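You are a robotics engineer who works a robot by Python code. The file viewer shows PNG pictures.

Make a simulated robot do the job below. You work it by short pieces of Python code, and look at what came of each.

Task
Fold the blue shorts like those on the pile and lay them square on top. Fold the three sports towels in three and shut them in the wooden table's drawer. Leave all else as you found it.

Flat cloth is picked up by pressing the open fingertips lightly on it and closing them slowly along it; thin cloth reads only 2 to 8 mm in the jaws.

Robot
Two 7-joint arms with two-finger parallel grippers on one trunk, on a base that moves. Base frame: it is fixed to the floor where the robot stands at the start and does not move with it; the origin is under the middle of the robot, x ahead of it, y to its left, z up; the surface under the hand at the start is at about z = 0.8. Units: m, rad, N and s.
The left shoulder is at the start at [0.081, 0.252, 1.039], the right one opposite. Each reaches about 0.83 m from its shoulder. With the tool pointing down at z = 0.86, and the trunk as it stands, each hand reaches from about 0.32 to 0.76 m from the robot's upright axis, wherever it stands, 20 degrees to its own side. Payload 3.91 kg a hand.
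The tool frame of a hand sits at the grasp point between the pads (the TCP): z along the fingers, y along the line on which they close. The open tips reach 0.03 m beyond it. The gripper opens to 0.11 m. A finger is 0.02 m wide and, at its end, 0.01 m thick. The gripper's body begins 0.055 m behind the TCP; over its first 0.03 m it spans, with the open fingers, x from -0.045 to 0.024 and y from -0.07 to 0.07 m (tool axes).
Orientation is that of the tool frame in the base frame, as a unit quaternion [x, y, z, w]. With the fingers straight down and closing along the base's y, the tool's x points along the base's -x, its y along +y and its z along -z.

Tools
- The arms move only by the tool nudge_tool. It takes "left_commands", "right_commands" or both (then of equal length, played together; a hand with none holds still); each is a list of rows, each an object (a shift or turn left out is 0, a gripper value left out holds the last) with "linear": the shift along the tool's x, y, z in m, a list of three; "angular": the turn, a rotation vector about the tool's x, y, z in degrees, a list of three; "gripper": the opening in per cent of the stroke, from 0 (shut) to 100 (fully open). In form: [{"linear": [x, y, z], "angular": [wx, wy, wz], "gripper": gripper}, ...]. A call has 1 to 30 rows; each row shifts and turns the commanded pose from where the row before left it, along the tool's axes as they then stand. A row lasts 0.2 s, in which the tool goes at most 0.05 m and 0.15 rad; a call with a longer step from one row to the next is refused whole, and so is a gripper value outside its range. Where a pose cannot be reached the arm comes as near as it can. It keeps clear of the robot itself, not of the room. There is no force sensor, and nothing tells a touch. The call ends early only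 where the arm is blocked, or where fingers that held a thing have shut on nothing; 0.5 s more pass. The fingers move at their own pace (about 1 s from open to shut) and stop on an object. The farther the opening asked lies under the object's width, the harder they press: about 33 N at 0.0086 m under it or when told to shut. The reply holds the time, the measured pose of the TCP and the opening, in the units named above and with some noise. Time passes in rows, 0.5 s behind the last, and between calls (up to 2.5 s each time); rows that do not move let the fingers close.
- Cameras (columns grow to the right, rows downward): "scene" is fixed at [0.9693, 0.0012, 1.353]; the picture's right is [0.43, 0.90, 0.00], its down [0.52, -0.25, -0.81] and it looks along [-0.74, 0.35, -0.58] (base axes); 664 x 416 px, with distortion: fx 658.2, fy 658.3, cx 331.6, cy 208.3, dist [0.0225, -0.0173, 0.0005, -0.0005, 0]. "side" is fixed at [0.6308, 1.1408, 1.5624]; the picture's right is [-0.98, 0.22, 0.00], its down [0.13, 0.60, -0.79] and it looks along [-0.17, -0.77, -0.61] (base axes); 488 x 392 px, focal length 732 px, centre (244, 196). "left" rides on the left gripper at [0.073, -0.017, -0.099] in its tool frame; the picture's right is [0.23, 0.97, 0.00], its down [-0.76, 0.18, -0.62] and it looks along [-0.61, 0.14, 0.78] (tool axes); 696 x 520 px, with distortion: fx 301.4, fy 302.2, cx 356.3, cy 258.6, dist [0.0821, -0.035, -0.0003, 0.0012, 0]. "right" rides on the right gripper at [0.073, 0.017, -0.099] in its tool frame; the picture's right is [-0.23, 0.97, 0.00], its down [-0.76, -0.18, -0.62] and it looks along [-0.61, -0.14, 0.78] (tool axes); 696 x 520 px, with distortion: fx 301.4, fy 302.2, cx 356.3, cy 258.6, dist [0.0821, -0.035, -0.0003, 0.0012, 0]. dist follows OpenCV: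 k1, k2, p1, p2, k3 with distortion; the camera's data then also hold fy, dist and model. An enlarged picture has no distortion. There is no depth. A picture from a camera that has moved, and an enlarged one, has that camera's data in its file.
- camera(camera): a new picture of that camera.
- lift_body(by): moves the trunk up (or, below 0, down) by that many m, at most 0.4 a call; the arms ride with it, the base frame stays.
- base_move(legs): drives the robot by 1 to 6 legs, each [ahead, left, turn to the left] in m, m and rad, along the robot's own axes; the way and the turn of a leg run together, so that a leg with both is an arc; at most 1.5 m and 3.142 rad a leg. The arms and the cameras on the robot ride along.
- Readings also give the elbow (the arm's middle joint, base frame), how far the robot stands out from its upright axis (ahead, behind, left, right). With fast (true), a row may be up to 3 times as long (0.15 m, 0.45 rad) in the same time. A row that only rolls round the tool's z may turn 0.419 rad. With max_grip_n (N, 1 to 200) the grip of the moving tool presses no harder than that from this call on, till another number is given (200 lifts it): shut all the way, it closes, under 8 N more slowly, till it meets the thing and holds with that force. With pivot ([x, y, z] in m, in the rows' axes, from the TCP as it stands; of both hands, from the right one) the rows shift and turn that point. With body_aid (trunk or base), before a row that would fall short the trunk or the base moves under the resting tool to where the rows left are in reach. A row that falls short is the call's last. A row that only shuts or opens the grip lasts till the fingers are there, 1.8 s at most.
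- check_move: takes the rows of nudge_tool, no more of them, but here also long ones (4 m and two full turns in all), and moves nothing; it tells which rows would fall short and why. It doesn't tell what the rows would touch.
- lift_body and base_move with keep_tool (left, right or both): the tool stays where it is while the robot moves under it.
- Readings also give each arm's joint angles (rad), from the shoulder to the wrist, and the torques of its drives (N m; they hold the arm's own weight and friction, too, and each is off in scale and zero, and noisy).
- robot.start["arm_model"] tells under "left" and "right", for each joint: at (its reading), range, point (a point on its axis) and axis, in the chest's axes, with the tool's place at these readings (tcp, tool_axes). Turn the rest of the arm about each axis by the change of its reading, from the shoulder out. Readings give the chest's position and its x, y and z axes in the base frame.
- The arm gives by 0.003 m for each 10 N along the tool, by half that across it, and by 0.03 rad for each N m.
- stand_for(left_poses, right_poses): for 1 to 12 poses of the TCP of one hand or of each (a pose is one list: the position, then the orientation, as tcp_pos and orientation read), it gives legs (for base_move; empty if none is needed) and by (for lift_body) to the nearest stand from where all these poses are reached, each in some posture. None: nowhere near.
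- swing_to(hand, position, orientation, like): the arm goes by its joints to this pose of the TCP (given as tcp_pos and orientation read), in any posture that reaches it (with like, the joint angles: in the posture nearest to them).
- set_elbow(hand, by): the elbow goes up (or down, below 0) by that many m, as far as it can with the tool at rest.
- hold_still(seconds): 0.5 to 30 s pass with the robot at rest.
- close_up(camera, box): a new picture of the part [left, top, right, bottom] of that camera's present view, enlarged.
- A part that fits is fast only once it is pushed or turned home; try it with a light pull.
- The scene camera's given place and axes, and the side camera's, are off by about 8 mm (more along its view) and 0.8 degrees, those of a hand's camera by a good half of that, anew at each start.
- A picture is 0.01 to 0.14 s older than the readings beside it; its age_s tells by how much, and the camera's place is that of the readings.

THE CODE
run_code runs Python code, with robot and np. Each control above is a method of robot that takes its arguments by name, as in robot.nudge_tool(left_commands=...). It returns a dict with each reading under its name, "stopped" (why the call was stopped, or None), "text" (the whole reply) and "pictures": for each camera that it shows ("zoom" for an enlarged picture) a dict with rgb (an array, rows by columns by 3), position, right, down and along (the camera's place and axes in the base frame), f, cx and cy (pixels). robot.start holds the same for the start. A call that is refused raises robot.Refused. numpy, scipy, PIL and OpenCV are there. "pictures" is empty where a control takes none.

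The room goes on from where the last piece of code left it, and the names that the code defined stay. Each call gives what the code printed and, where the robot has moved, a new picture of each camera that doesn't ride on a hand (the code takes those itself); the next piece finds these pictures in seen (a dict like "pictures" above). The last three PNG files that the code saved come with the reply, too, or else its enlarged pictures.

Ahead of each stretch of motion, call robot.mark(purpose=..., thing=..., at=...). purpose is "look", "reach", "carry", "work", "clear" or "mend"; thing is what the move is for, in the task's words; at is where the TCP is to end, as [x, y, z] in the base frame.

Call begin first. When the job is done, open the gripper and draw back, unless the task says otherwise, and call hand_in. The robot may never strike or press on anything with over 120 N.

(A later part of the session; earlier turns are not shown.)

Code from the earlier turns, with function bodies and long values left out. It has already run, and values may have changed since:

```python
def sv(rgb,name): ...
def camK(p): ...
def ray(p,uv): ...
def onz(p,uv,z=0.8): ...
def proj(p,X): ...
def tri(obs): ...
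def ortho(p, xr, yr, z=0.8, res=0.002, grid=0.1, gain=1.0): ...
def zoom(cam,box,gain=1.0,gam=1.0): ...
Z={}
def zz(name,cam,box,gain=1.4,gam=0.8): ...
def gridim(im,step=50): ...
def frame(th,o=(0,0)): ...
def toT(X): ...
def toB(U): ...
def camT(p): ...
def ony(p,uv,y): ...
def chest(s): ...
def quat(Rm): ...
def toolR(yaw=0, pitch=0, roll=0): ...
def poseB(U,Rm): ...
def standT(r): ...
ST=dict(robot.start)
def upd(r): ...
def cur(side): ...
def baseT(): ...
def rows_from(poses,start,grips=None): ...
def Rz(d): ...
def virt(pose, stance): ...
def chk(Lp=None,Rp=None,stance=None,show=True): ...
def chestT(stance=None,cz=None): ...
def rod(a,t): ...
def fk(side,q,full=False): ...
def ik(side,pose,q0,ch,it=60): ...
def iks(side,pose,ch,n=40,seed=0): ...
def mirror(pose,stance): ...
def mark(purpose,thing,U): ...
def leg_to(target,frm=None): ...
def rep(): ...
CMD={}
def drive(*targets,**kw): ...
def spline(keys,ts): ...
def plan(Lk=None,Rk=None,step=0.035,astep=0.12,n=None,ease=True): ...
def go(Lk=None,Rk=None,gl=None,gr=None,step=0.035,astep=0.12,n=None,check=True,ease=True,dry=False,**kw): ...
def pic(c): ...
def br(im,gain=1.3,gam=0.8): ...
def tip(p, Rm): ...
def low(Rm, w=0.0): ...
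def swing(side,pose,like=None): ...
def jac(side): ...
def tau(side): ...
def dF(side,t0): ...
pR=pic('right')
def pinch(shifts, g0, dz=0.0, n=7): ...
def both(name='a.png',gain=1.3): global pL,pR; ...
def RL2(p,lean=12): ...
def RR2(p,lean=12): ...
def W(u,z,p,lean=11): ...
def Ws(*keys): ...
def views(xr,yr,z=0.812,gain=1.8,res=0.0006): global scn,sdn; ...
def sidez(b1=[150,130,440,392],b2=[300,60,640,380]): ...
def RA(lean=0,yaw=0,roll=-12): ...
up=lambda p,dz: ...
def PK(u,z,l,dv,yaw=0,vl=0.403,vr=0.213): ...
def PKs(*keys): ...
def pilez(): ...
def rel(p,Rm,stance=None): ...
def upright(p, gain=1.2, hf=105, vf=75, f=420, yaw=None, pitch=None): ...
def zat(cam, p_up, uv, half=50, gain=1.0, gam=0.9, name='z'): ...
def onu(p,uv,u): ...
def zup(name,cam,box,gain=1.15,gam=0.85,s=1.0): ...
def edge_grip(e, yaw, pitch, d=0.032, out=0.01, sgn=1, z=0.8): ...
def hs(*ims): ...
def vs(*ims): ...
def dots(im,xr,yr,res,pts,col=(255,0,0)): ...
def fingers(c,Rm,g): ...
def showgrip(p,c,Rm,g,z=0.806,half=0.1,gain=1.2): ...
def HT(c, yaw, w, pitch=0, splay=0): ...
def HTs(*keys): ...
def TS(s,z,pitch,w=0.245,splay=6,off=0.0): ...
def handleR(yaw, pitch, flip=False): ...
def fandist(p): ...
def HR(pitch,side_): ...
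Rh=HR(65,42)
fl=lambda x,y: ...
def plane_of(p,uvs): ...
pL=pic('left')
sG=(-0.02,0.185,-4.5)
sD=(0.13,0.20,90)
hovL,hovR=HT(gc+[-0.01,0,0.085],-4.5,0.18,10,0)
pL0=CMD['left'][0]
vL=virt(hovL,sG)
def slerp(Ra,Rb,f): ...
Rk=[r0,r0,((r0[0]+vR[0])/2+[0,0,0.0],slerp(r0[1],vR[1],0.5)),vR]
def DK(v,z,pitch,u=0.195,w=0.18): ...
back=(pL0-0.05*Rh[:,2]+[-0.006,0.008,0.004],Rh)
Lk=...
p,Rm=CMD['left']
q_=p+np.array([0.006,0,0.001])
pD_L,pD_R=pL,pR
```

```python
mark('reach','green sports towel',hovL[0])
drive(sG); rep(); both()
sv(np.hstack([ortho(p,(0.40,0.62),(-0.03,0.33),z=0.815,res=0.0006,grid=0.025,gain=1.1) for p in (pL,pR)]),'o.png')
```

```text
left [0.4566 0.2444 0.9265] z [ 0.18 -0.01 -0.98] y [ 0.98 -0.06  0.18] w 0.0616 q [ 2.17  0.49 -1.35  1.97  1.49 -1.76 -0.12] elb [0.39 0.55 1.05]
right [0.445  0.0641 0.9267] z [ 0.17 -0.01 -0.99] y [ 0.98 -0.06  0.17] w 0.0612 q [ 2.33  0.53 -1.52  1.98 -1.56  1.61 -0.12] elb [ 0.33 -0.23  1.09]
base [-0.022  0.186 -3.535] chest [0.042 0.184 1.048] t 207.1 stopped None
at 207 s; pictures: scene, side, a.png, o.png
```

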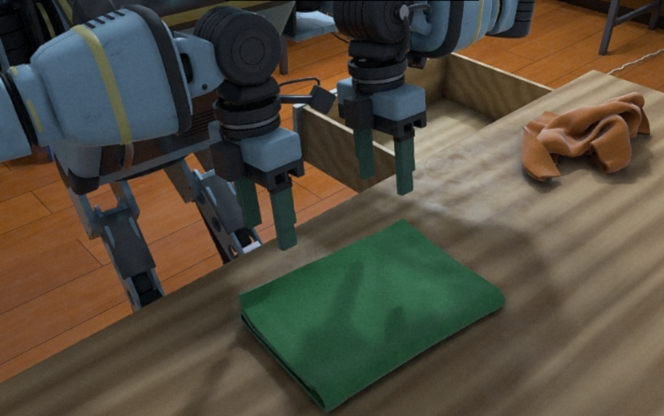

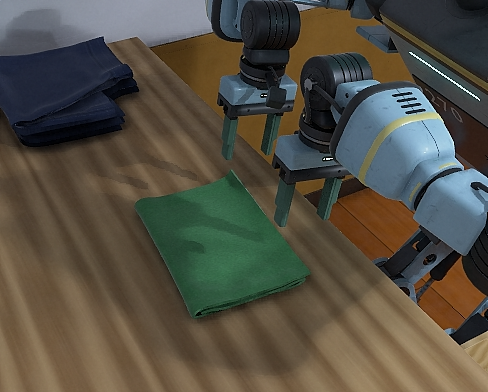

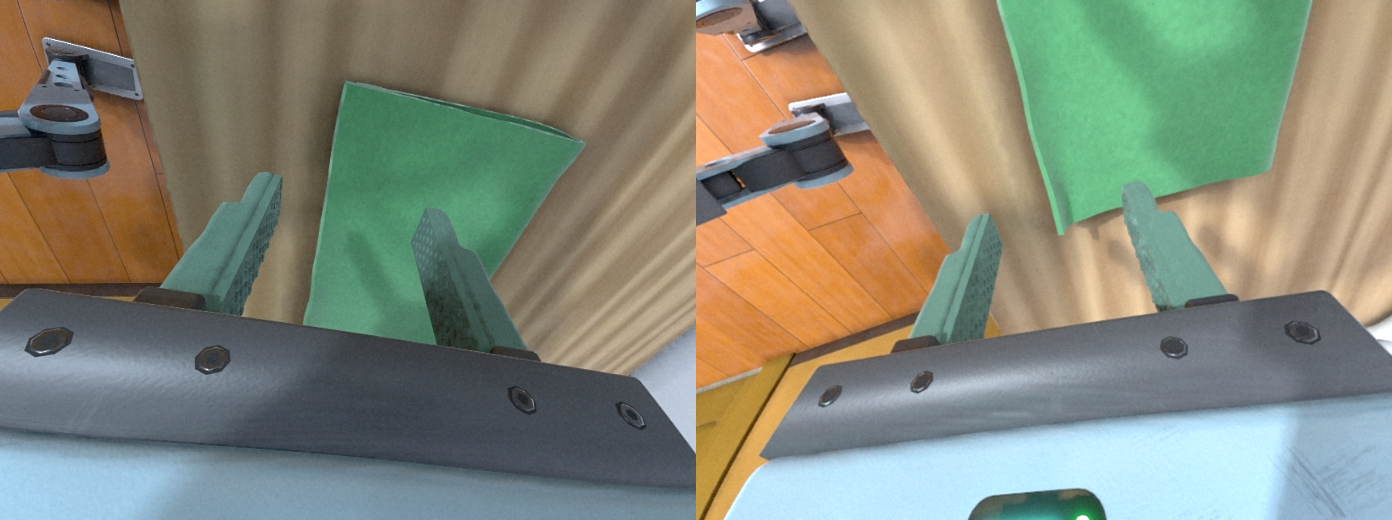

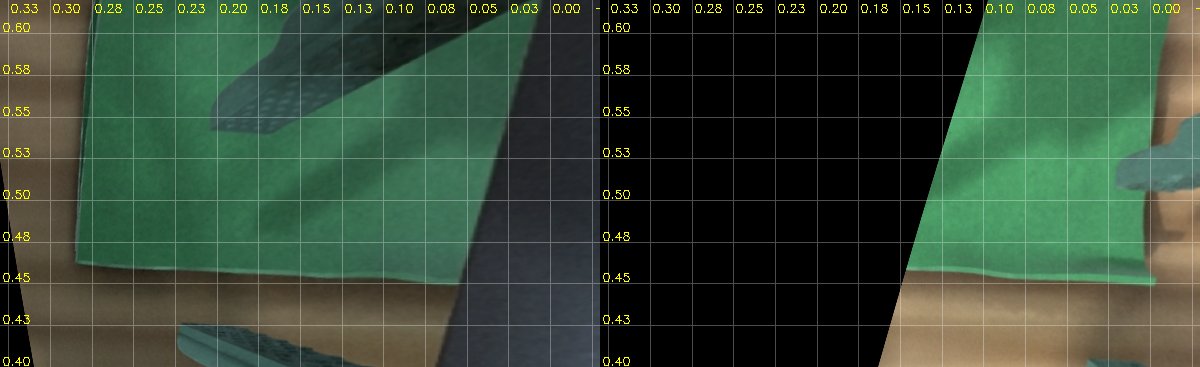

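```python
yg=-3.5
gc=np.array([0.4765,0.146,0.8085])
gL,gR=HT(gc,yg,0.18,9,0)
mark('reach','green sports towel',gL[0])
t0={s:tau(s) for s in ('left','right')}
go([up(gL,0.025),gL],[up(gR,0.025),gR],step=0.022)
print([dF(s,t0[s]).round(1) for s in t0])
both()
```

```text
left err mm [0.3 0.4 0.4] deg 0.22 w 0.0619 N 5
right err mm [-0.3  0.4  0.5] deg 0.16 w 0.0612 N 5
[array([ 2.3, -1.1, -1.1]), array([ 4.1,  1.7, -1.9])]
at 209 s; pictures: scene, side, a.png
```

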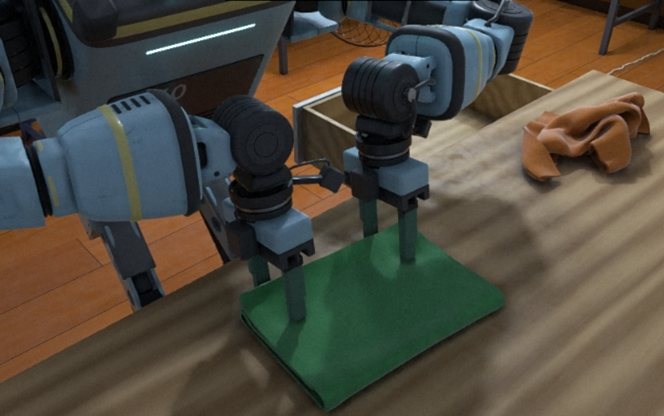

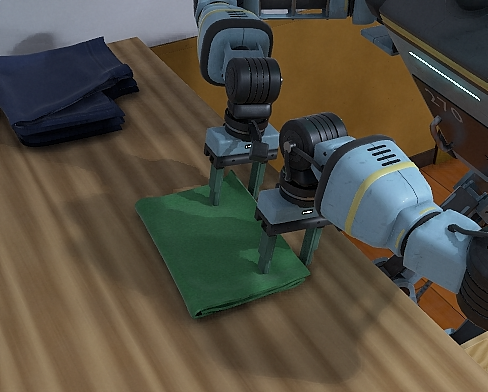

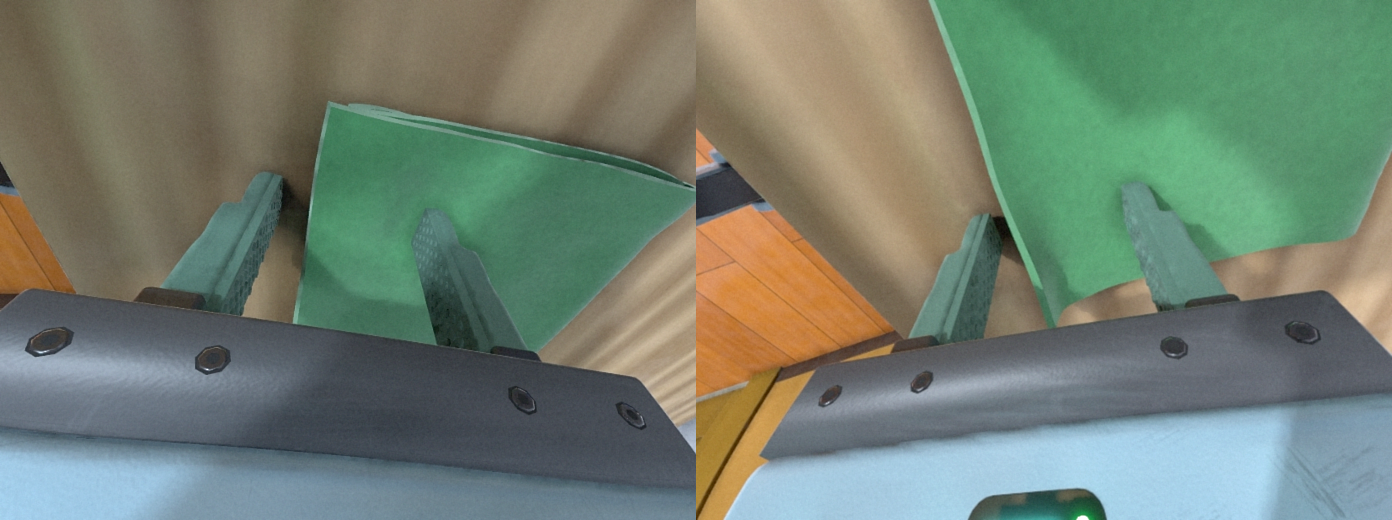

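```python
sh=Rz(yg)@np.array([0.024,0,-0.001])
pinch({'left':sh,'right':sh},56,dz=-0.002,n=8)
print([dF(s,t0[s]).round(1) for s in t0])
both()
a=zz('g1','side',[170,150,340,300],1.5,0.8); b=zz('g2','scene',[210,190,470,380],1.5,0.8)
sv(hs([a,b]) if False else a,'z1.png'); sv(b,'z2.png')
```

```text
left err mm [-1.1 -1.5  5.2] w 0.0095 None
right err mm [-1.3 -0.1  3.3] w 0.0084 None
[array([ 0.1, -1.5,  6.7]), array([1.8, 2.6, 2.3])]
at 211 s; pictures: scene, side, a.png, z1.png, z2.png
```

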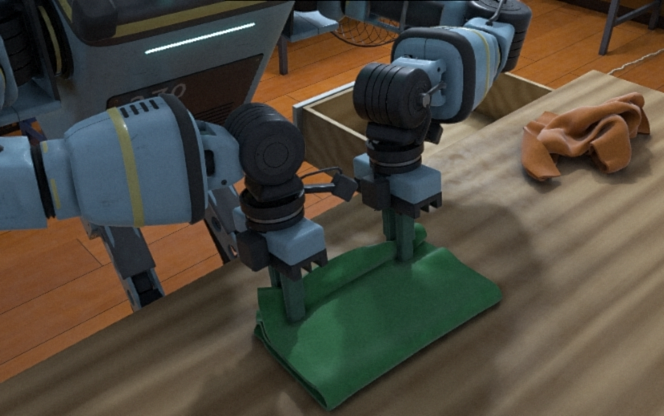

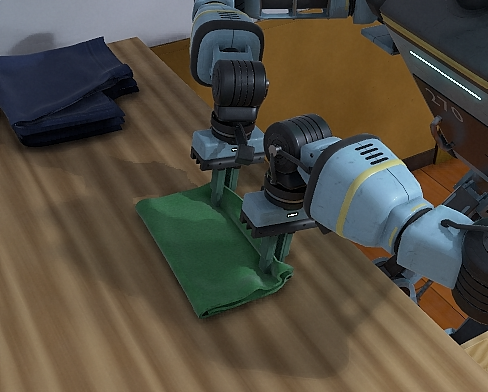

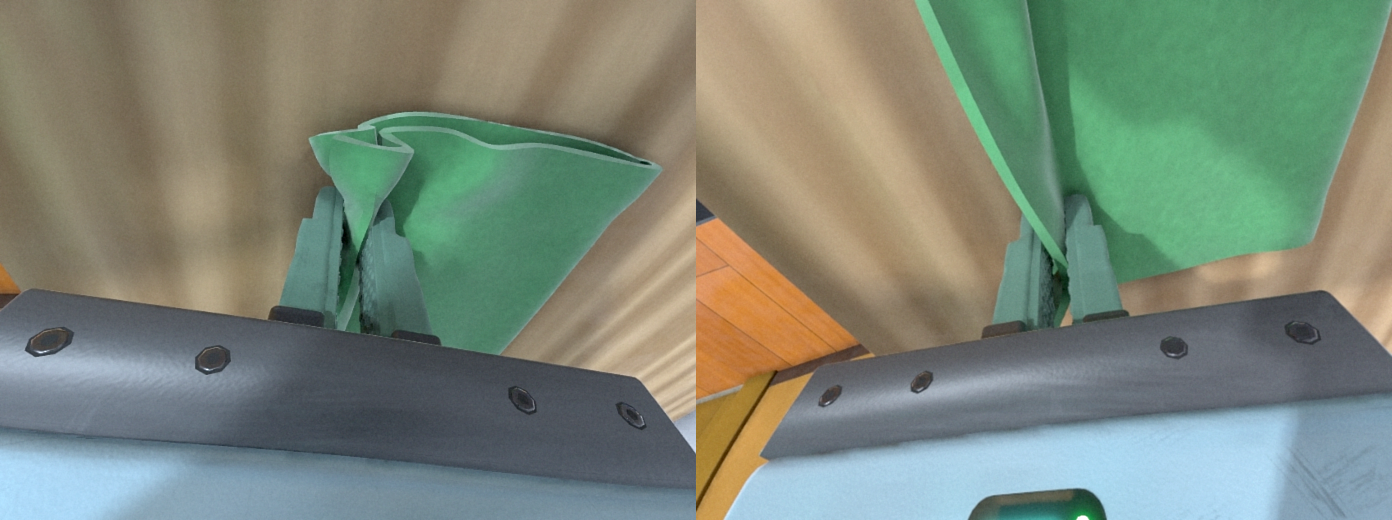

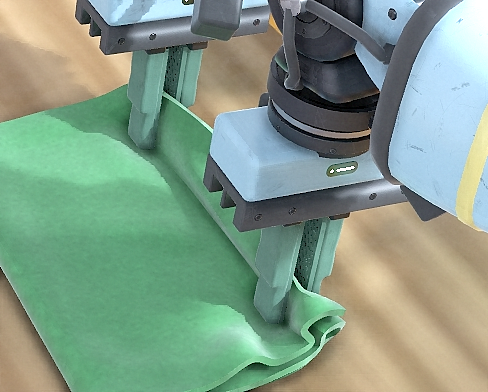

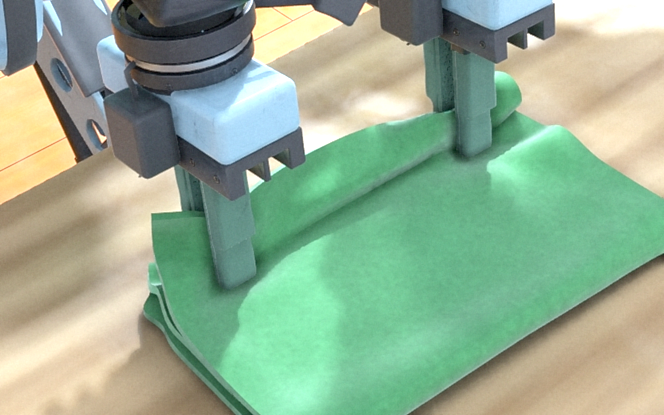

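```python
cL,cR=CMD['left'],CMD['right']
ctr=(cL[0]+0.03*cL[1][:,2]+cR[0]+0.03*cR[1][:,2])/2; print(ctr)
Lk,Rk=HTs((ctr+[0.008,0,0.04],yg,0.18,9,0),(ctr+[0.035,-0.003,0.11],yg,0.18,10,0),([0.56,0.13,1.0],yg,0.18,12,0),([0.555,0.095,1.075],yg,0.18,16,0))
mark('carry','green sports towel',[0.285,0.63,0.71])
go(Lk,Rk,step=0.028)
both()
a=zz('g1','side',[120,0,360,200],1.5,0.8); sv(a,'z1.png')
```

```text
[0.50045524 0.14453484 0.8055    ]
left err mm [0.1 0.2 0.6] deg 0.37 w 0.0077 N 11
right err mm [-0.2  0.3  0.1] deg 0.16 w 0.008 N 11
at 215 s; pictures: scene, side, a.png, z1.png
```

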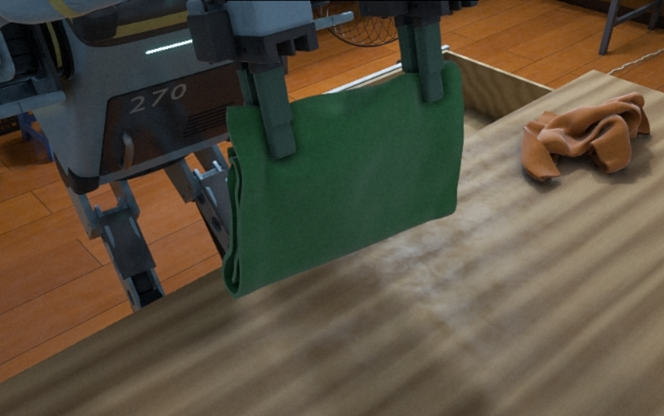

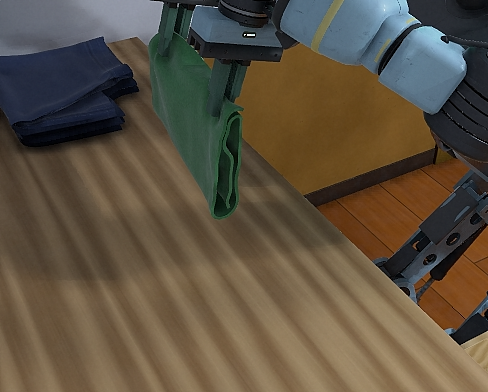

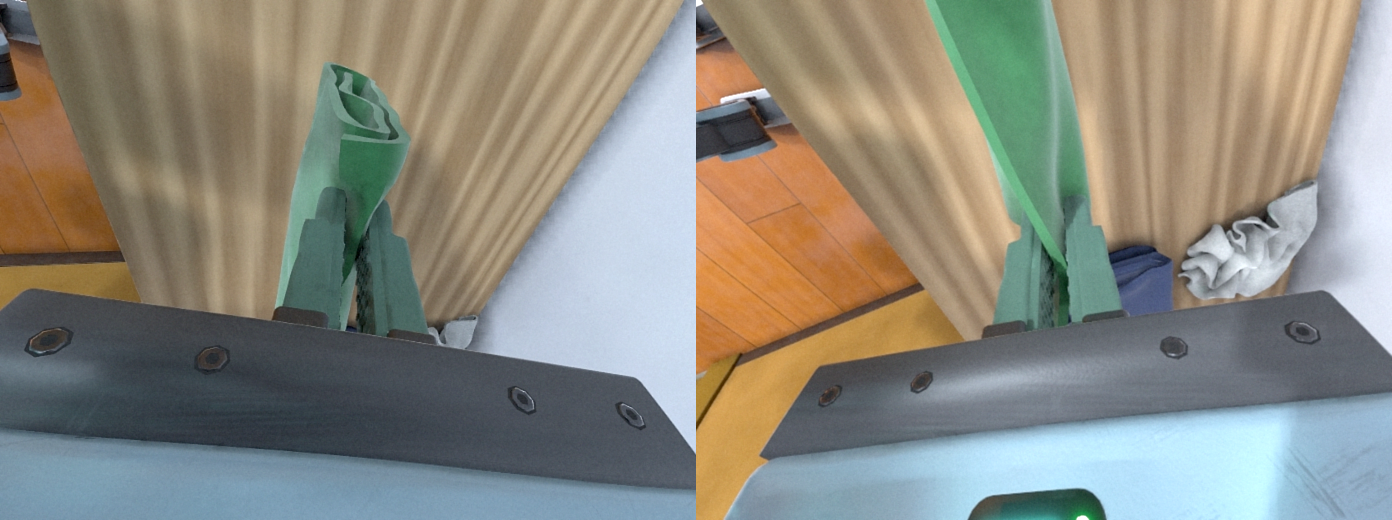

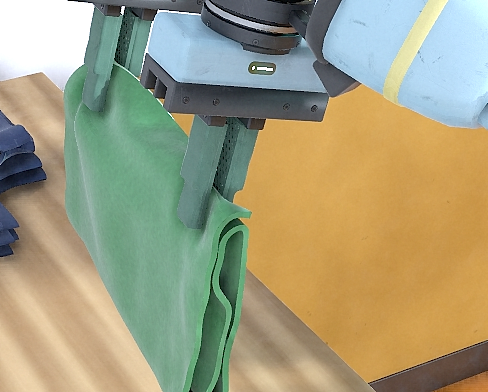

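```python
sc,sd=pic('scene'),pic('side')
print(tri([(sc,[457,213]),(sd,[222,218])]))
print(onu(sc,[[235,297],[232,147],[228,108]],0.55))
a=zz('w1','right',[470,160,640,310],1.0,1.0); b=zz('g2','scene',[190,80,340,310],1.6,0.8); sv(a,'z1.png'); sv(b,'z2.png'); rep()
```

```text
(array([0.58176547, 0.21935793, 0.9267053 ]), [0.0021959965743878237, 0.00219599657438773])
[[ 0.55       -0.05443469  0.94868095]
 [ 0.55       -0.04186176  1.09745505]
 [ 0.55       -0.04189011  1.13069559]]
left [0.5524 0.1855 1.1044] z [ 0.27 -0.01 -0.96] y [ 0.96 -0.05  0.27] w 0.0077 q [ 2.56  0.18 -1.39  1.26  1.62 -1.81 -0.47] elb [0.38 0.45 1.17]
right [0.5411 0.006  1.1039] z [ 0.28 -0.02 -0.96] y [ 0.96 -0.06  0.28] w 0.008 q [ 2.57  0.48 -1.41  1.46 -1.48  1.8  -0.57] elb [ 0.31 -0.22  1.16]
base [-0.022  0.186 -3.535] chest [0.042 0.184 1.048] t 213.9 stopped None
at 217 s; pictures: z1.png, z2.png
```

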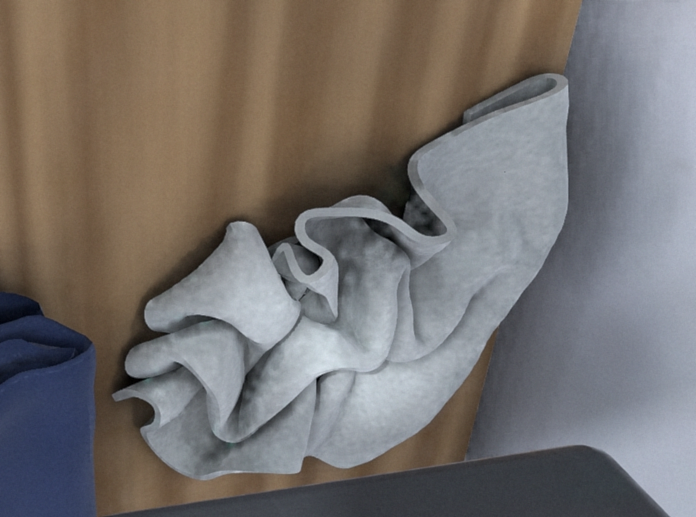

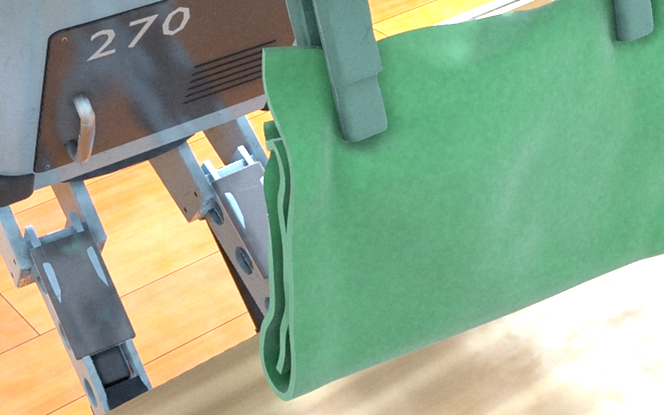

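```python
mark('carry','green sports towel',[0.195,0.63,0.71])
drive(sD); rep(); both()
```

```text
left [0.1236 0.7757 1.1035] z [ 0.01  0.27 -0.96] y [0.04 0.96 0.27] w 0.0077 q [ 2.56  0.18 -1.39  1.26  1.62 -1.81 -0.47] elb [-0.14  0.6   1.17]
right [0.3029 0.7676 1.1036] z [ 0.01  0.28 -0.96] y [0.04 0.96 0.28] w 0.0077 q [ 2.57  0.49 -1.41  1.46 -1.48  1.8  -0.57] elb [0.53 0.55 1.16]
base [ 0.137  0.202 87.565] chest [0.136 0.265 1.049] t 220.9 stopped None
at 221 s; pictures: scene, side, a.png
```

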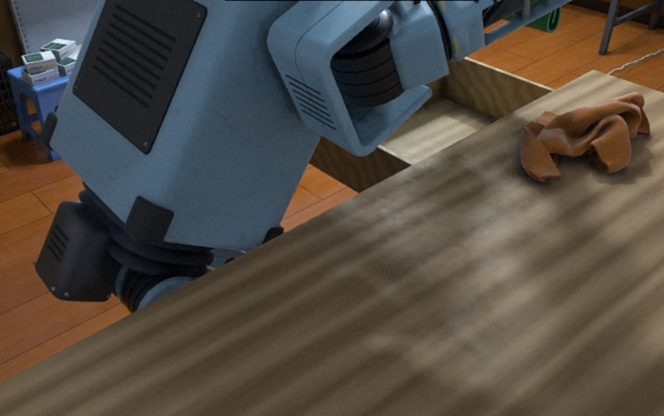

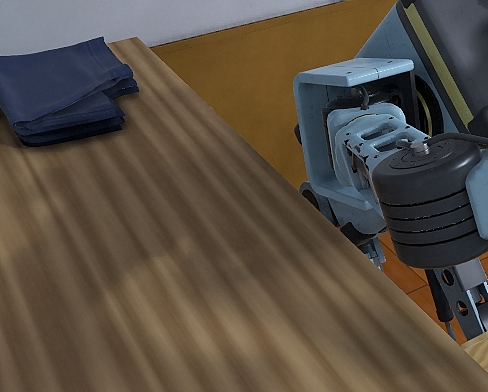

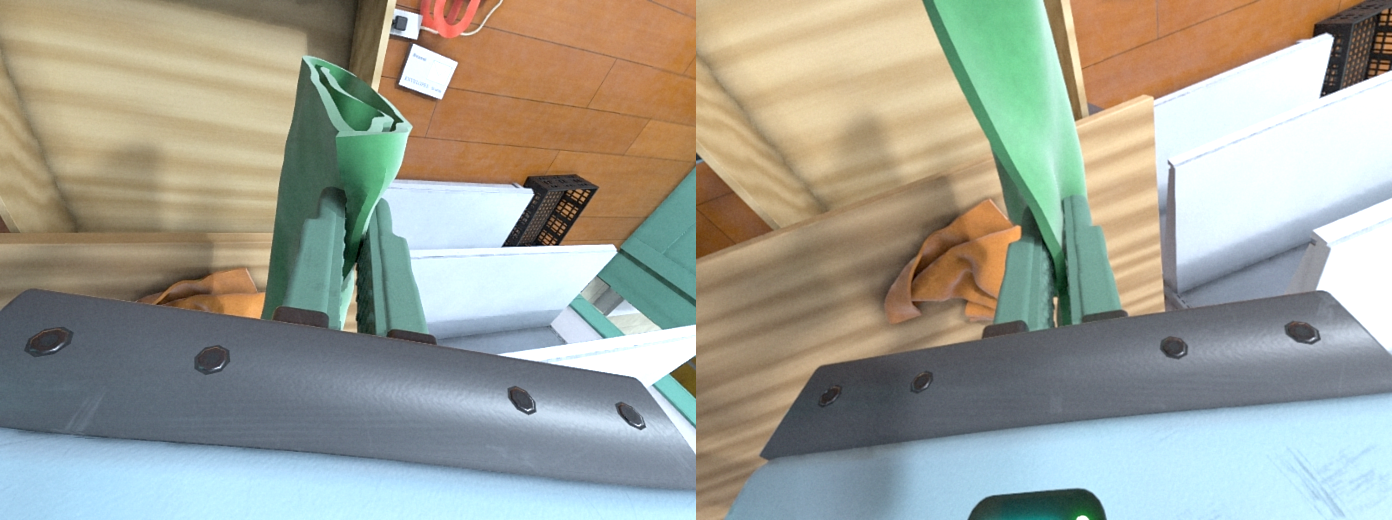

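```python
import cv2
def og(p,z,xr=(0.05,0.34),yr=(0.50,0.70)):
    im=ortho(p,xr,yr,z=z,res=0.001,grid=0).astype(np.float32); m=im.sum(2)>0
    g=im.mean(2); g=cv2.GaussianBlur(g,(0,0),1.5)-cv2.GaussianBlur(g,(0,0),10)
    m=cv2.erode(m.astype(np.uint8),np.ones((31,31)))>0
    return g,m
for nm,(pa,pb) in {'LR':(pL,pR),'L0L':(pD_L,pL),'L0R':(pD_L,pR)}.items():
    res=[]
    for z in np.arange(0.63,0.70,0.004):
        (a,ma),(b,mb)=og(pa,z),og(pb,z); m=ma&mb
        res.append((round(float(np.corrcoef(a[m],b[m])[0,1]),2),round(z,3),int(m.sum())))
    print(nm,sorted(res)[-3:])
sv(np.hstack([ortho(p,(-0.02,0.45),(0.42,0.95),z=z,res=0.001,grid=0.05) for p,z in ((pL,0.66),(pL,0.765))]),'o.png')
oR2=zz('oR2','right',[170,180,340,335],1.0,1.0); oL2=zz('oL2','left',[120,240,290,335],1.0,1.0); sv(oR2,'z1.png')
```

```text
LR [(0.87, np.float64(0.642), 36262), (0.88, np.float64(0.65), 36099), (0.89, np.float64(0.646), 36195)]
L0L [(0.89, np.float64(0.658), 39193), (0.89, np.float64(0.662), 39218), (0.89, np.float64(0.666), 39242)]
L0R [(0.82, np.float64(0.65), 36099), (0.86, np.float64(0.642), 36287), (0.86, np.float64(0.646), 36195)]
at 224 s; pictures: o.png, z1.png
```

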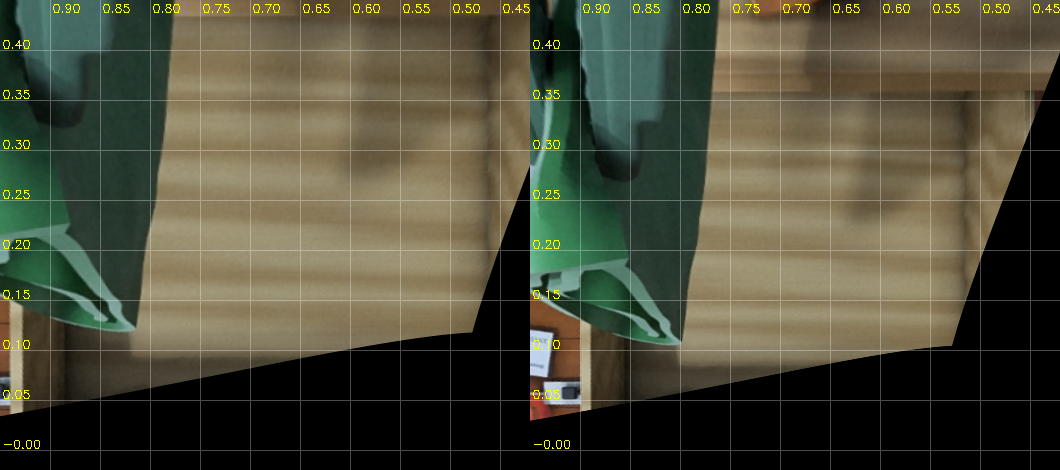

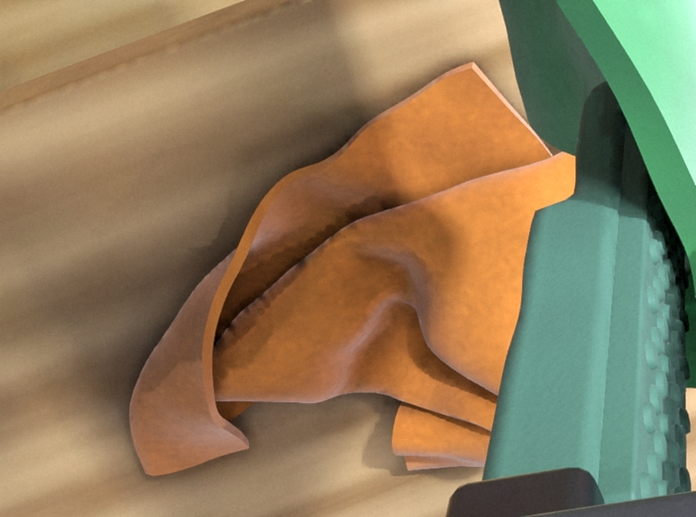

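```python
def DK(v,z,pitch,u=0.196,w=0.18,sl=-4.5,sr=-1):
    L,_=HT([u,v,z],90,w,pitch,sl); _,R=HT([u,v,z],90,w,pitch,sr); return L,R
def DKs(*ks):
    P=[DK(*k) for k in ks]; return [p[0] for p in P],[p[1] for p in P]
drape=[(0.775,0.97,14),(0.772,0.86,14),(0.765,0.812,14),(0.715,0.778,16),(0.675,0.745,18),(0.653,0.705,21),(0.648,0.684,22)]
go(*DKs(*drape),dry=True)
go(*DKs(*drape[:3]),step=0.028); rep(); both()
```

```text
CHECK 13 every row is in reach
left err mm [ 1.2 -0.2  0.2] deg 0.31 w 0.0077 N 10
right err mm [-0.3 -0.7  0.1] deg 0.1 w 0.0077 N 10
left [0.1096 0.7576 0.8412] z [-0.08  0.25 -0.97] y [0.   0.97 0.25] w 0.0077 q [ 2.18  0.3  -1.64  1.63  1.33 -1.53 -0.18] elb [-0.17  0.62  1.04]
right [0.2852 0.7571 0.8412] z [ 0.02  0.24 -0.97] y [0.   0.97 0.24] w 0.0077 q [ 2.18  0.56 -1.64  1.76 -1.8   1.44 -0.38] elb [0.55 0.56 1.04]
base [ 0.137  0.202 87.565] chest [0.136 0.264 1.05 ] t 226.0 stopped None
at 226 s; pictures: scene, side, a.png
```

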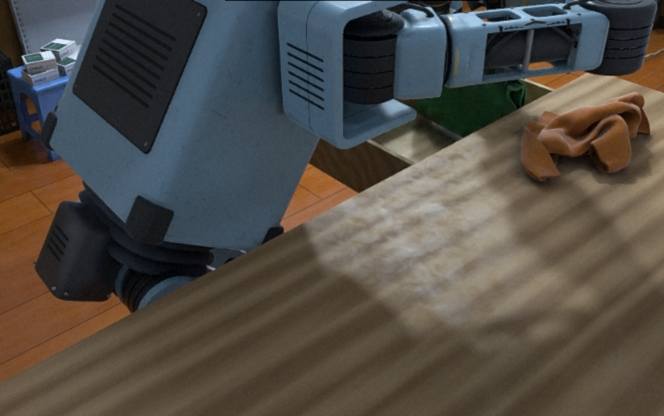

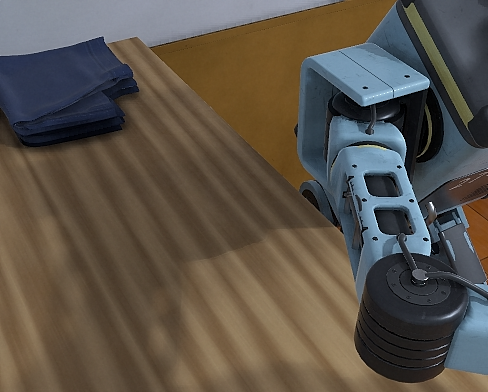

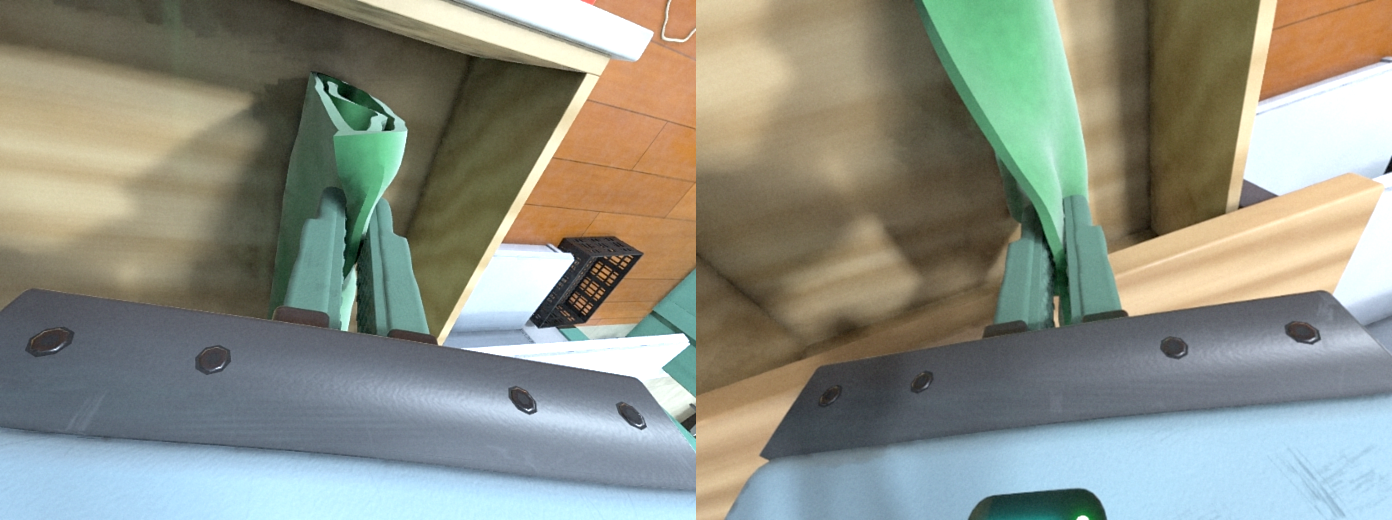

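```python
for z in (0.76,0.765,0.77): print(z,onz(pL,[[585,72],[330,0],[601,75],[440,342]],z).round(3).tolist())
for z in (0.775,0.78): print(z,onz(pL,[[637,58],[652,33],[480,3]],z).round(3).tolist())
for z in (0.65,0.66): print(z,onz(pL,[[470,57],[300,2]],z).round(3).tolist(), onz(pR,[[1150-696,230],[1148-696,50],[0,257],[100,340]],z).round(3).tolist())
print(onz(pR,[[1382-696,183],[1240-696,228],[20,400]],0.8).round(3),onz(pR,[[1350-696,174],[1120-696,252],[20,384]],0.775).round(3))
print(pL['position'],pR['position'])
sv(ortho(pR,(0.2,0.42),(0.45,1.0),z=0.8,res=0.0006,grid=0.025),'o.png')
```

```text
0.76 [[0.027, 0.907, 0.76], [0.031, 0.748, 0.76], [0.026, 0.92, 0.76], [0.278, 0.916, 0.76]]
0.765 [[0.027, 0.902, 0.765], [0.031, 0.747, 0.765], [0.027, 0.914, 0.765], [0.272, 0.91, 0.765]]
0.77 [[0.028, 0.896, 0.77], [0.031, 0.746, 0.77], [0.027, 0.909, 0.77], [0.265, 0.905, 0.77]]
0.775 [[0.016, 0.921, 0.775], [0.004, 0.921, 0.775], [0.017, 0.813, 0.775]]
0.78 [[0.016, 0.915, 0.78], [0.005, 0.914, 0.78], [0.017, 0.81, 0.78]]
0.65 [[0.029, 0.896, 0.65], [0.028, 0.747, 0.65]] [[0.448, 0.895, 0.65], [0.261, 0.897, 0.65], [0.308, 0.471, 0.65], [0.429, 0.467, 0.65]]
0.66 [[0.03, 0.89, 0.66], [0.029, 0.746, 0.66]] [[0.44, 0.89, 0.66], [0.259, 0.892, 0.66], [0.305, 0.48, 0.66], [0.422, 0.477, 0.66]]
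[[0.352 0.98  0.8  ]
 [0.348 0.881 0.8  ]
 [0.337 0.552 0.8  ]] [[0.357 0.987 0.775]
 [0.356 0.809 0.775]
 [0.347 0.528 0.775]]
[0.04435916 0.71559891 0.9378    ] [0.21020663 0.74980442 0.9396    ]
at 226 s; pictures: o.png
```

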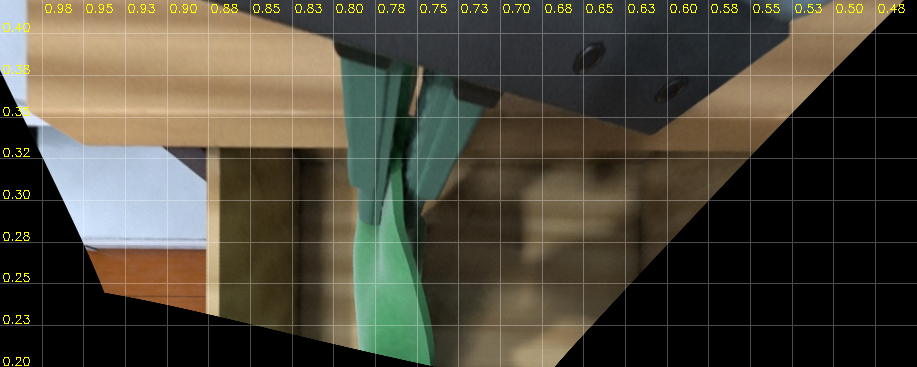

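```python
t0={s:tau(s) for s in ('left','right')}
go(*DKs((0.715,0.778,16),(0.675,0.745,19),(0.653,0.705,22),(0.646,0.684,24)),step=0.022)
print([dF(s,t0[s]).round(1) for s in t0]); rep(); both()
```

```text
left err mm [-0.3  0.1 -0.1] deg 0.3 w 0.0073 N 9
right err mm [-0.5 -0.5  1.1] deg 0.16 w 0.0077 N 9
[array([1.3, 6.2, 2.4]), array([-1.7,  8.2,  0.9])]
left [0.1081 0.6339 0.7112] z [-0.08  0.41 -0.91] y [0.01 0.91 0.41] w 0.0073 q [ 1.98  0.28 -1.9   2.03  0.86 -1.53  0.36] elb [-0.17  0.61  0.97]
right [0.285  0.6333 0.7125] z [ 0.02  0.41 -0.91] y [0.   0.91 0.41] w 0.0077 q [ 1.93  0.65 -1.86  2.21 -2.41  1.39  0.11] elb [0.58 0.53 0.97]
base [ 0.137  0.202 87.565] chest [0.136 0.264 1.05 ] t 232.1 stopped None
at 232 s; pictures: scene, side, a.png
```

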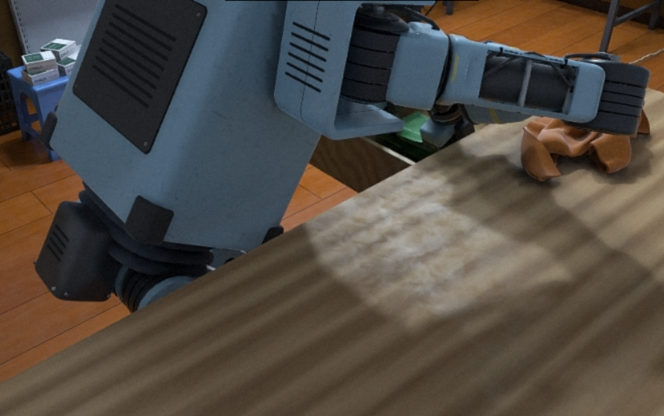

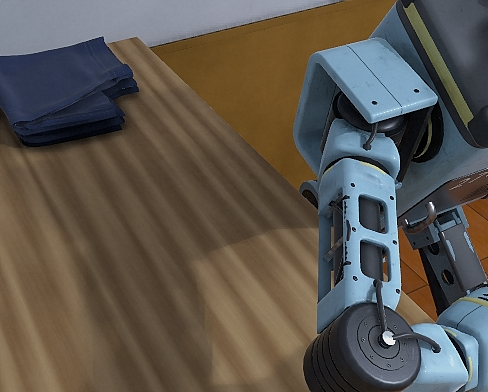

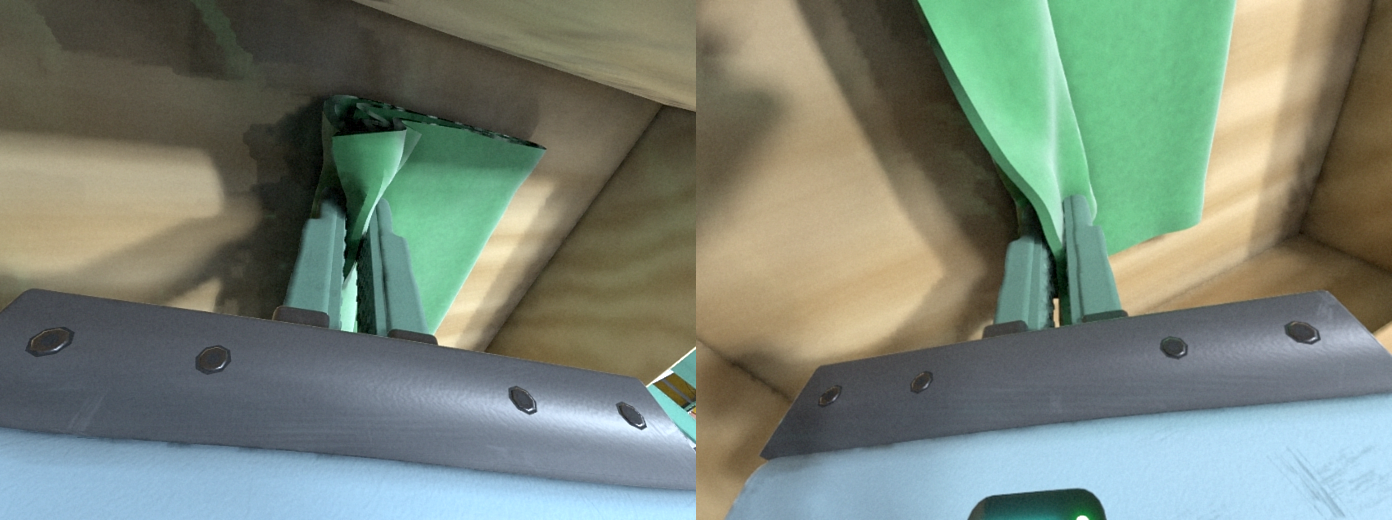

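```python
mark('clear','green sports towel',[0.285,0.60,0.85])
go(*DKs((0.638,0.686,24),(0.628,0.690,24)),gl=[10,35,58],gr=[10,35,58],n=5)
both('a0.png')
go(*DKs((0.610,0.715,23),(0.60,0.77,18),(0.62,0.84,12)),step=0.028)
rep(); both()
```

```text
left err mm [0.3 0.3 0.1] deg 0.31 w 0.064 N 5
right err mm [ 0.2 -0.6 -0. ] deg 0.24 w 0.0637 N 5
left err mm [-0.4  0.8  0.5] deg 0.36 w 0.064 N 6
right err mm [ 0.3 -1.3  1.1] deg 0.28 w 0.0637 N 6
left [0.1079 0.6146 0.8698] z [-0.07  0.21 -0.97] y [0.   0.98 0.21] w 0.064 q [ 2.19  0.34 -1.54  2.11  1.42 -1.71  0.23] elb [-0.18  0.62  1.05]
right [0.2858 0.6125 0.8704] z [ 0.02  0.21 -0.98] y [0.   0.98 0.21] w 0.0637 q [ 2.21  0.69 -1.56  2.29 -1.72  1.59 -0.02] elb [0.59 0.54 1.05]
base [ 0.137  0.202 87.565] chest [0.136 0.264 1.049] t 235.5 stopped None
at 236 s; pictures: scene, side, a0.png, a.png
```

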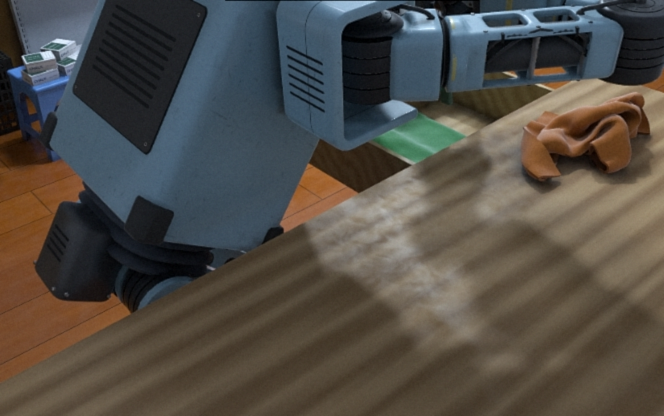

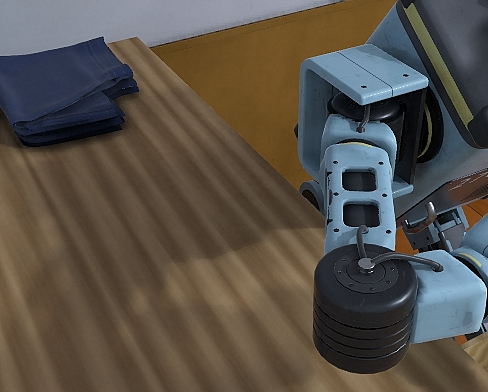

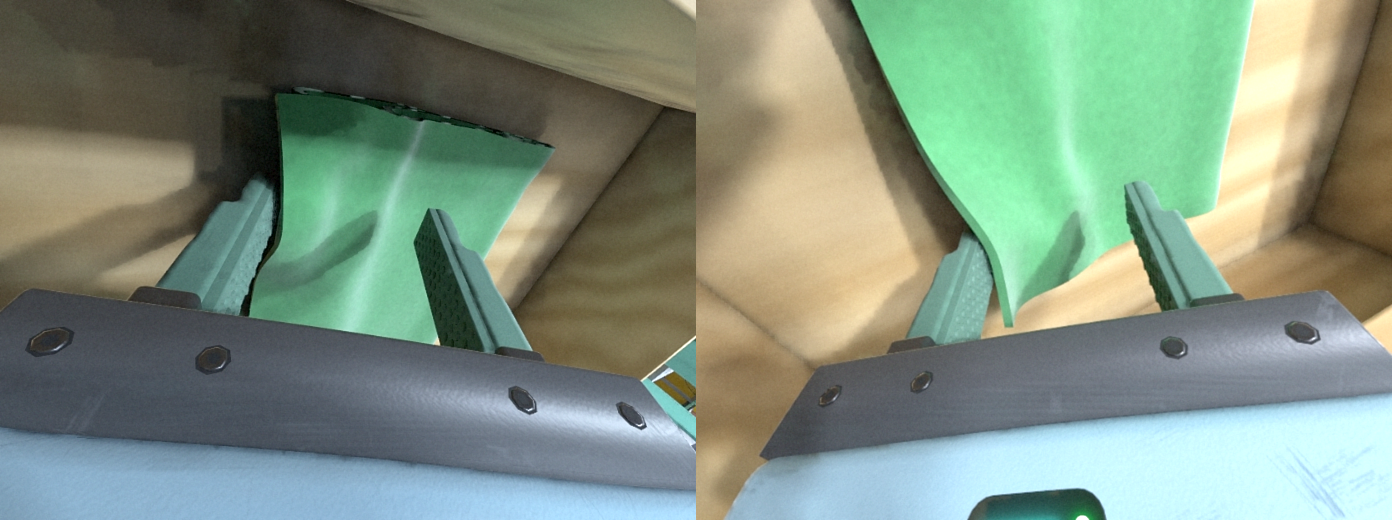

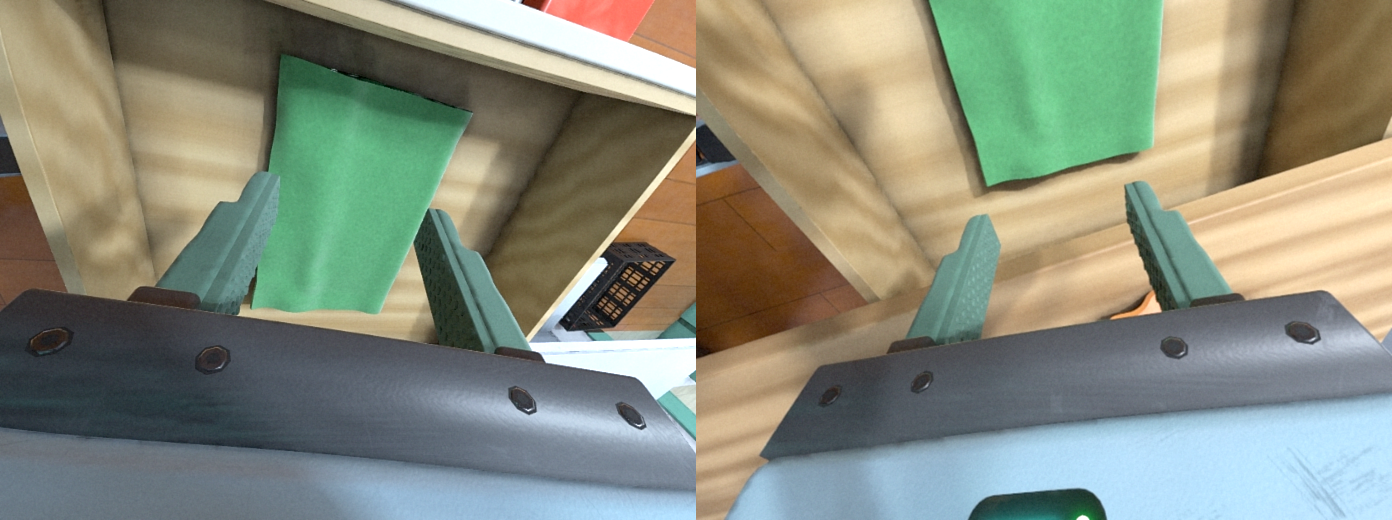

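```python
sv(np.hstack([ortho(p,(0.0,0.42),(0.5,0.88),z=0.678,res=0.0007,grid=0.025) for p in (pL,pR)]),'o.png')
a=zz('oS','scene',[505,80,664,195],1.5,0.8); sv(a,'z1.png')
print(onz(pL,[[281,54],[473,112],[377,313],[252,308]],0.678).round(3))
```

```text
[[0.06  0.587 0.678]
 [0.067 0.767 0.678]
 [0.342 0.745 0.678]
 [0.331 0.573 0.678]]
at 236 s; pictures: o.png, z1.png
```

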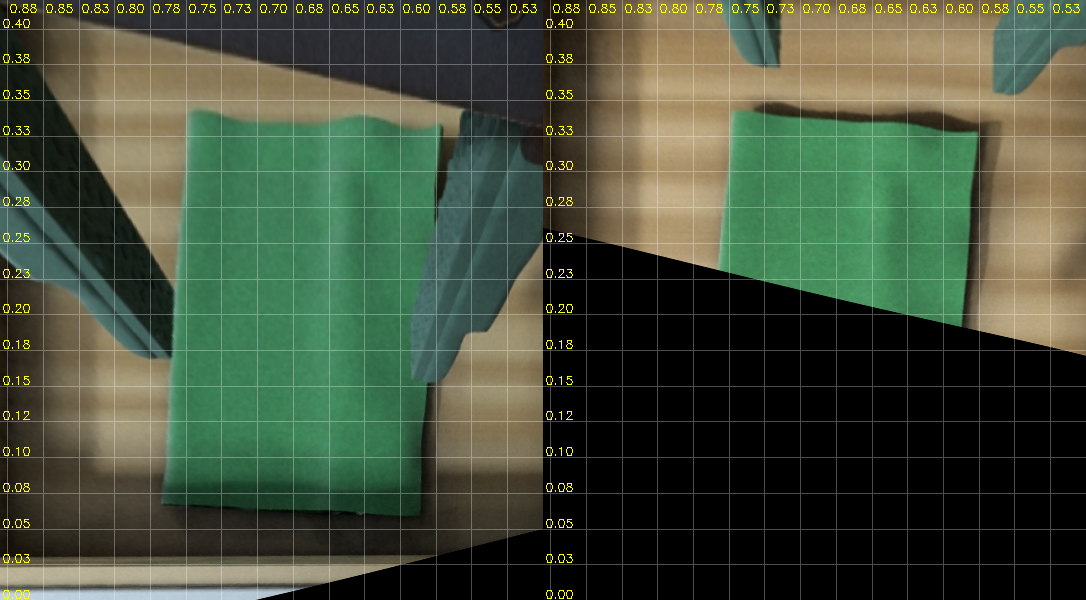

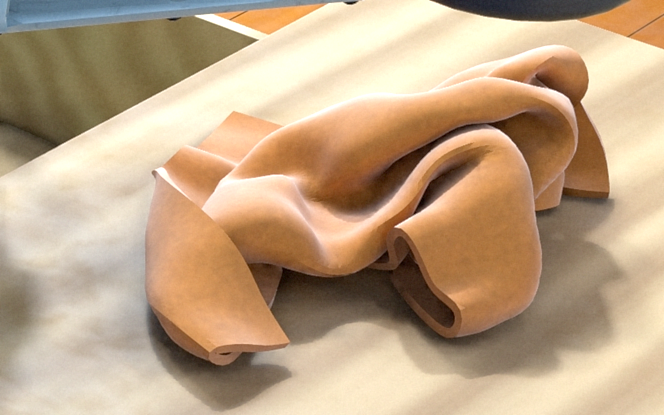

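```python
qS,qR2,qL,qR=[camT(Z[k]) for k in ('oS','oR2','oL','oR')]
A,e=tri([(qS,[232,112]),(qR2,[473,65]),(qL,[343,129])]); print('A',A.round(4),np.round(e,4))
A2,e=tri([(qR2,[473,65]),(qL,[343,129])]); print('A hands',A2.round(4),np.round(e,4))
B,e=tri([(qS,[289,344]),(qR2,[247,445]),(qR,[478,380])]); print('B',B.round(4),np.round(e,4))
B2,e=tri([(qS,[289,344]),(qR2,[247,445])]); print('B',B2.round(4),np.round(e,4))
F,e=tri([(qS,[215,360]),(qR2,[146,473]),(qR,[349,475])]); print('F',F.round(4),np.round(e,4))
F2,e=tri([(qR2,[146,473]),(qR,[349,475])]); print('F hands',F2.round(4),np.round(e,4))
print(np.linalg.norm(A-B))
def curve3(q1,pts1,q2,pts2):
    P2=np.array(pts2,float); t=np.r_[0,np.cumsum(np.linalg.norm(np.diff(P2,axis=0),axis=1))]; tt=np.linspace(0,t[-1],300)
    D=np.c_[np.interp(tt,t,P2[:,0]),np.interp(tt,t,P2[:,1])]; out=[]
    for uv in pts1:
        best=min((tri([(q1,uv),(q2,d)]) for d in D),key=lambda r:r[1][0]); out.append(best[0]); print(uv,best[0].round(3),round(best[1][0],4))
    return np.array(out)
E=curve3(qR2,[[473,65],[400,105],[340,152],[280,182],[245,245],[215,310],[207,370],[220,420],[247,445]],qS,[[232,112],[198,146],[185,146],[165,166],[153,172],[175,185],[205,208],[240,250],[265,300],[289,344]])
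print(np.linalg.norm(np.diff(E,axis=0),axis=1).sum())
sv(np.hstack([ortho(p,(0.36,0.66),(0.50,0.90),z=0.82,res=0.0008,grid=0.05,gain=g) for p,g in ((qR2,1.2),(qR,1.2),(qL,1))]),'o.png')
```

```text
A [0.3949 0.7332 0.8088] [0.0068 0.003  0.006 ]
A hands [0.3934 0.7345 0.8152] [0.0023 0.0023]
B [0.5292 0.5679 0.8111] [0.011  0.008  0.0137]
B [0.5344 0.5561 0.8073] [0.0023 0.0023]
F [0.5241 0.5152 0.8149] [0.0041 0.0005 0.0045]
F hands [0.5206 0.5177 0.8206] [0.0012 0.0012]
0.21298540252938364
[473, 65] [0.442 0.725 0.705] 0.0
[400, 105] [0.402 0.699 0.809] 0.0
[340, 152] [0.41  0.669 0.813] 0.0
[280, 182] [0.412 0.642 0.815] 0.0
[245, 245] [0.43  0.617 0.82 ] 0.0
[215, 310] [0.439 0.601 0.845] 0.0001
[207, 370] [0.469 0.579 0.837] 0.0
[220, 420] [0.503 0.564 0.826] 0.0
[247, 445] [0.534 0.556 0.807] 0.0023
0.3494619321961044
at 236 s; pictures: o.png
```

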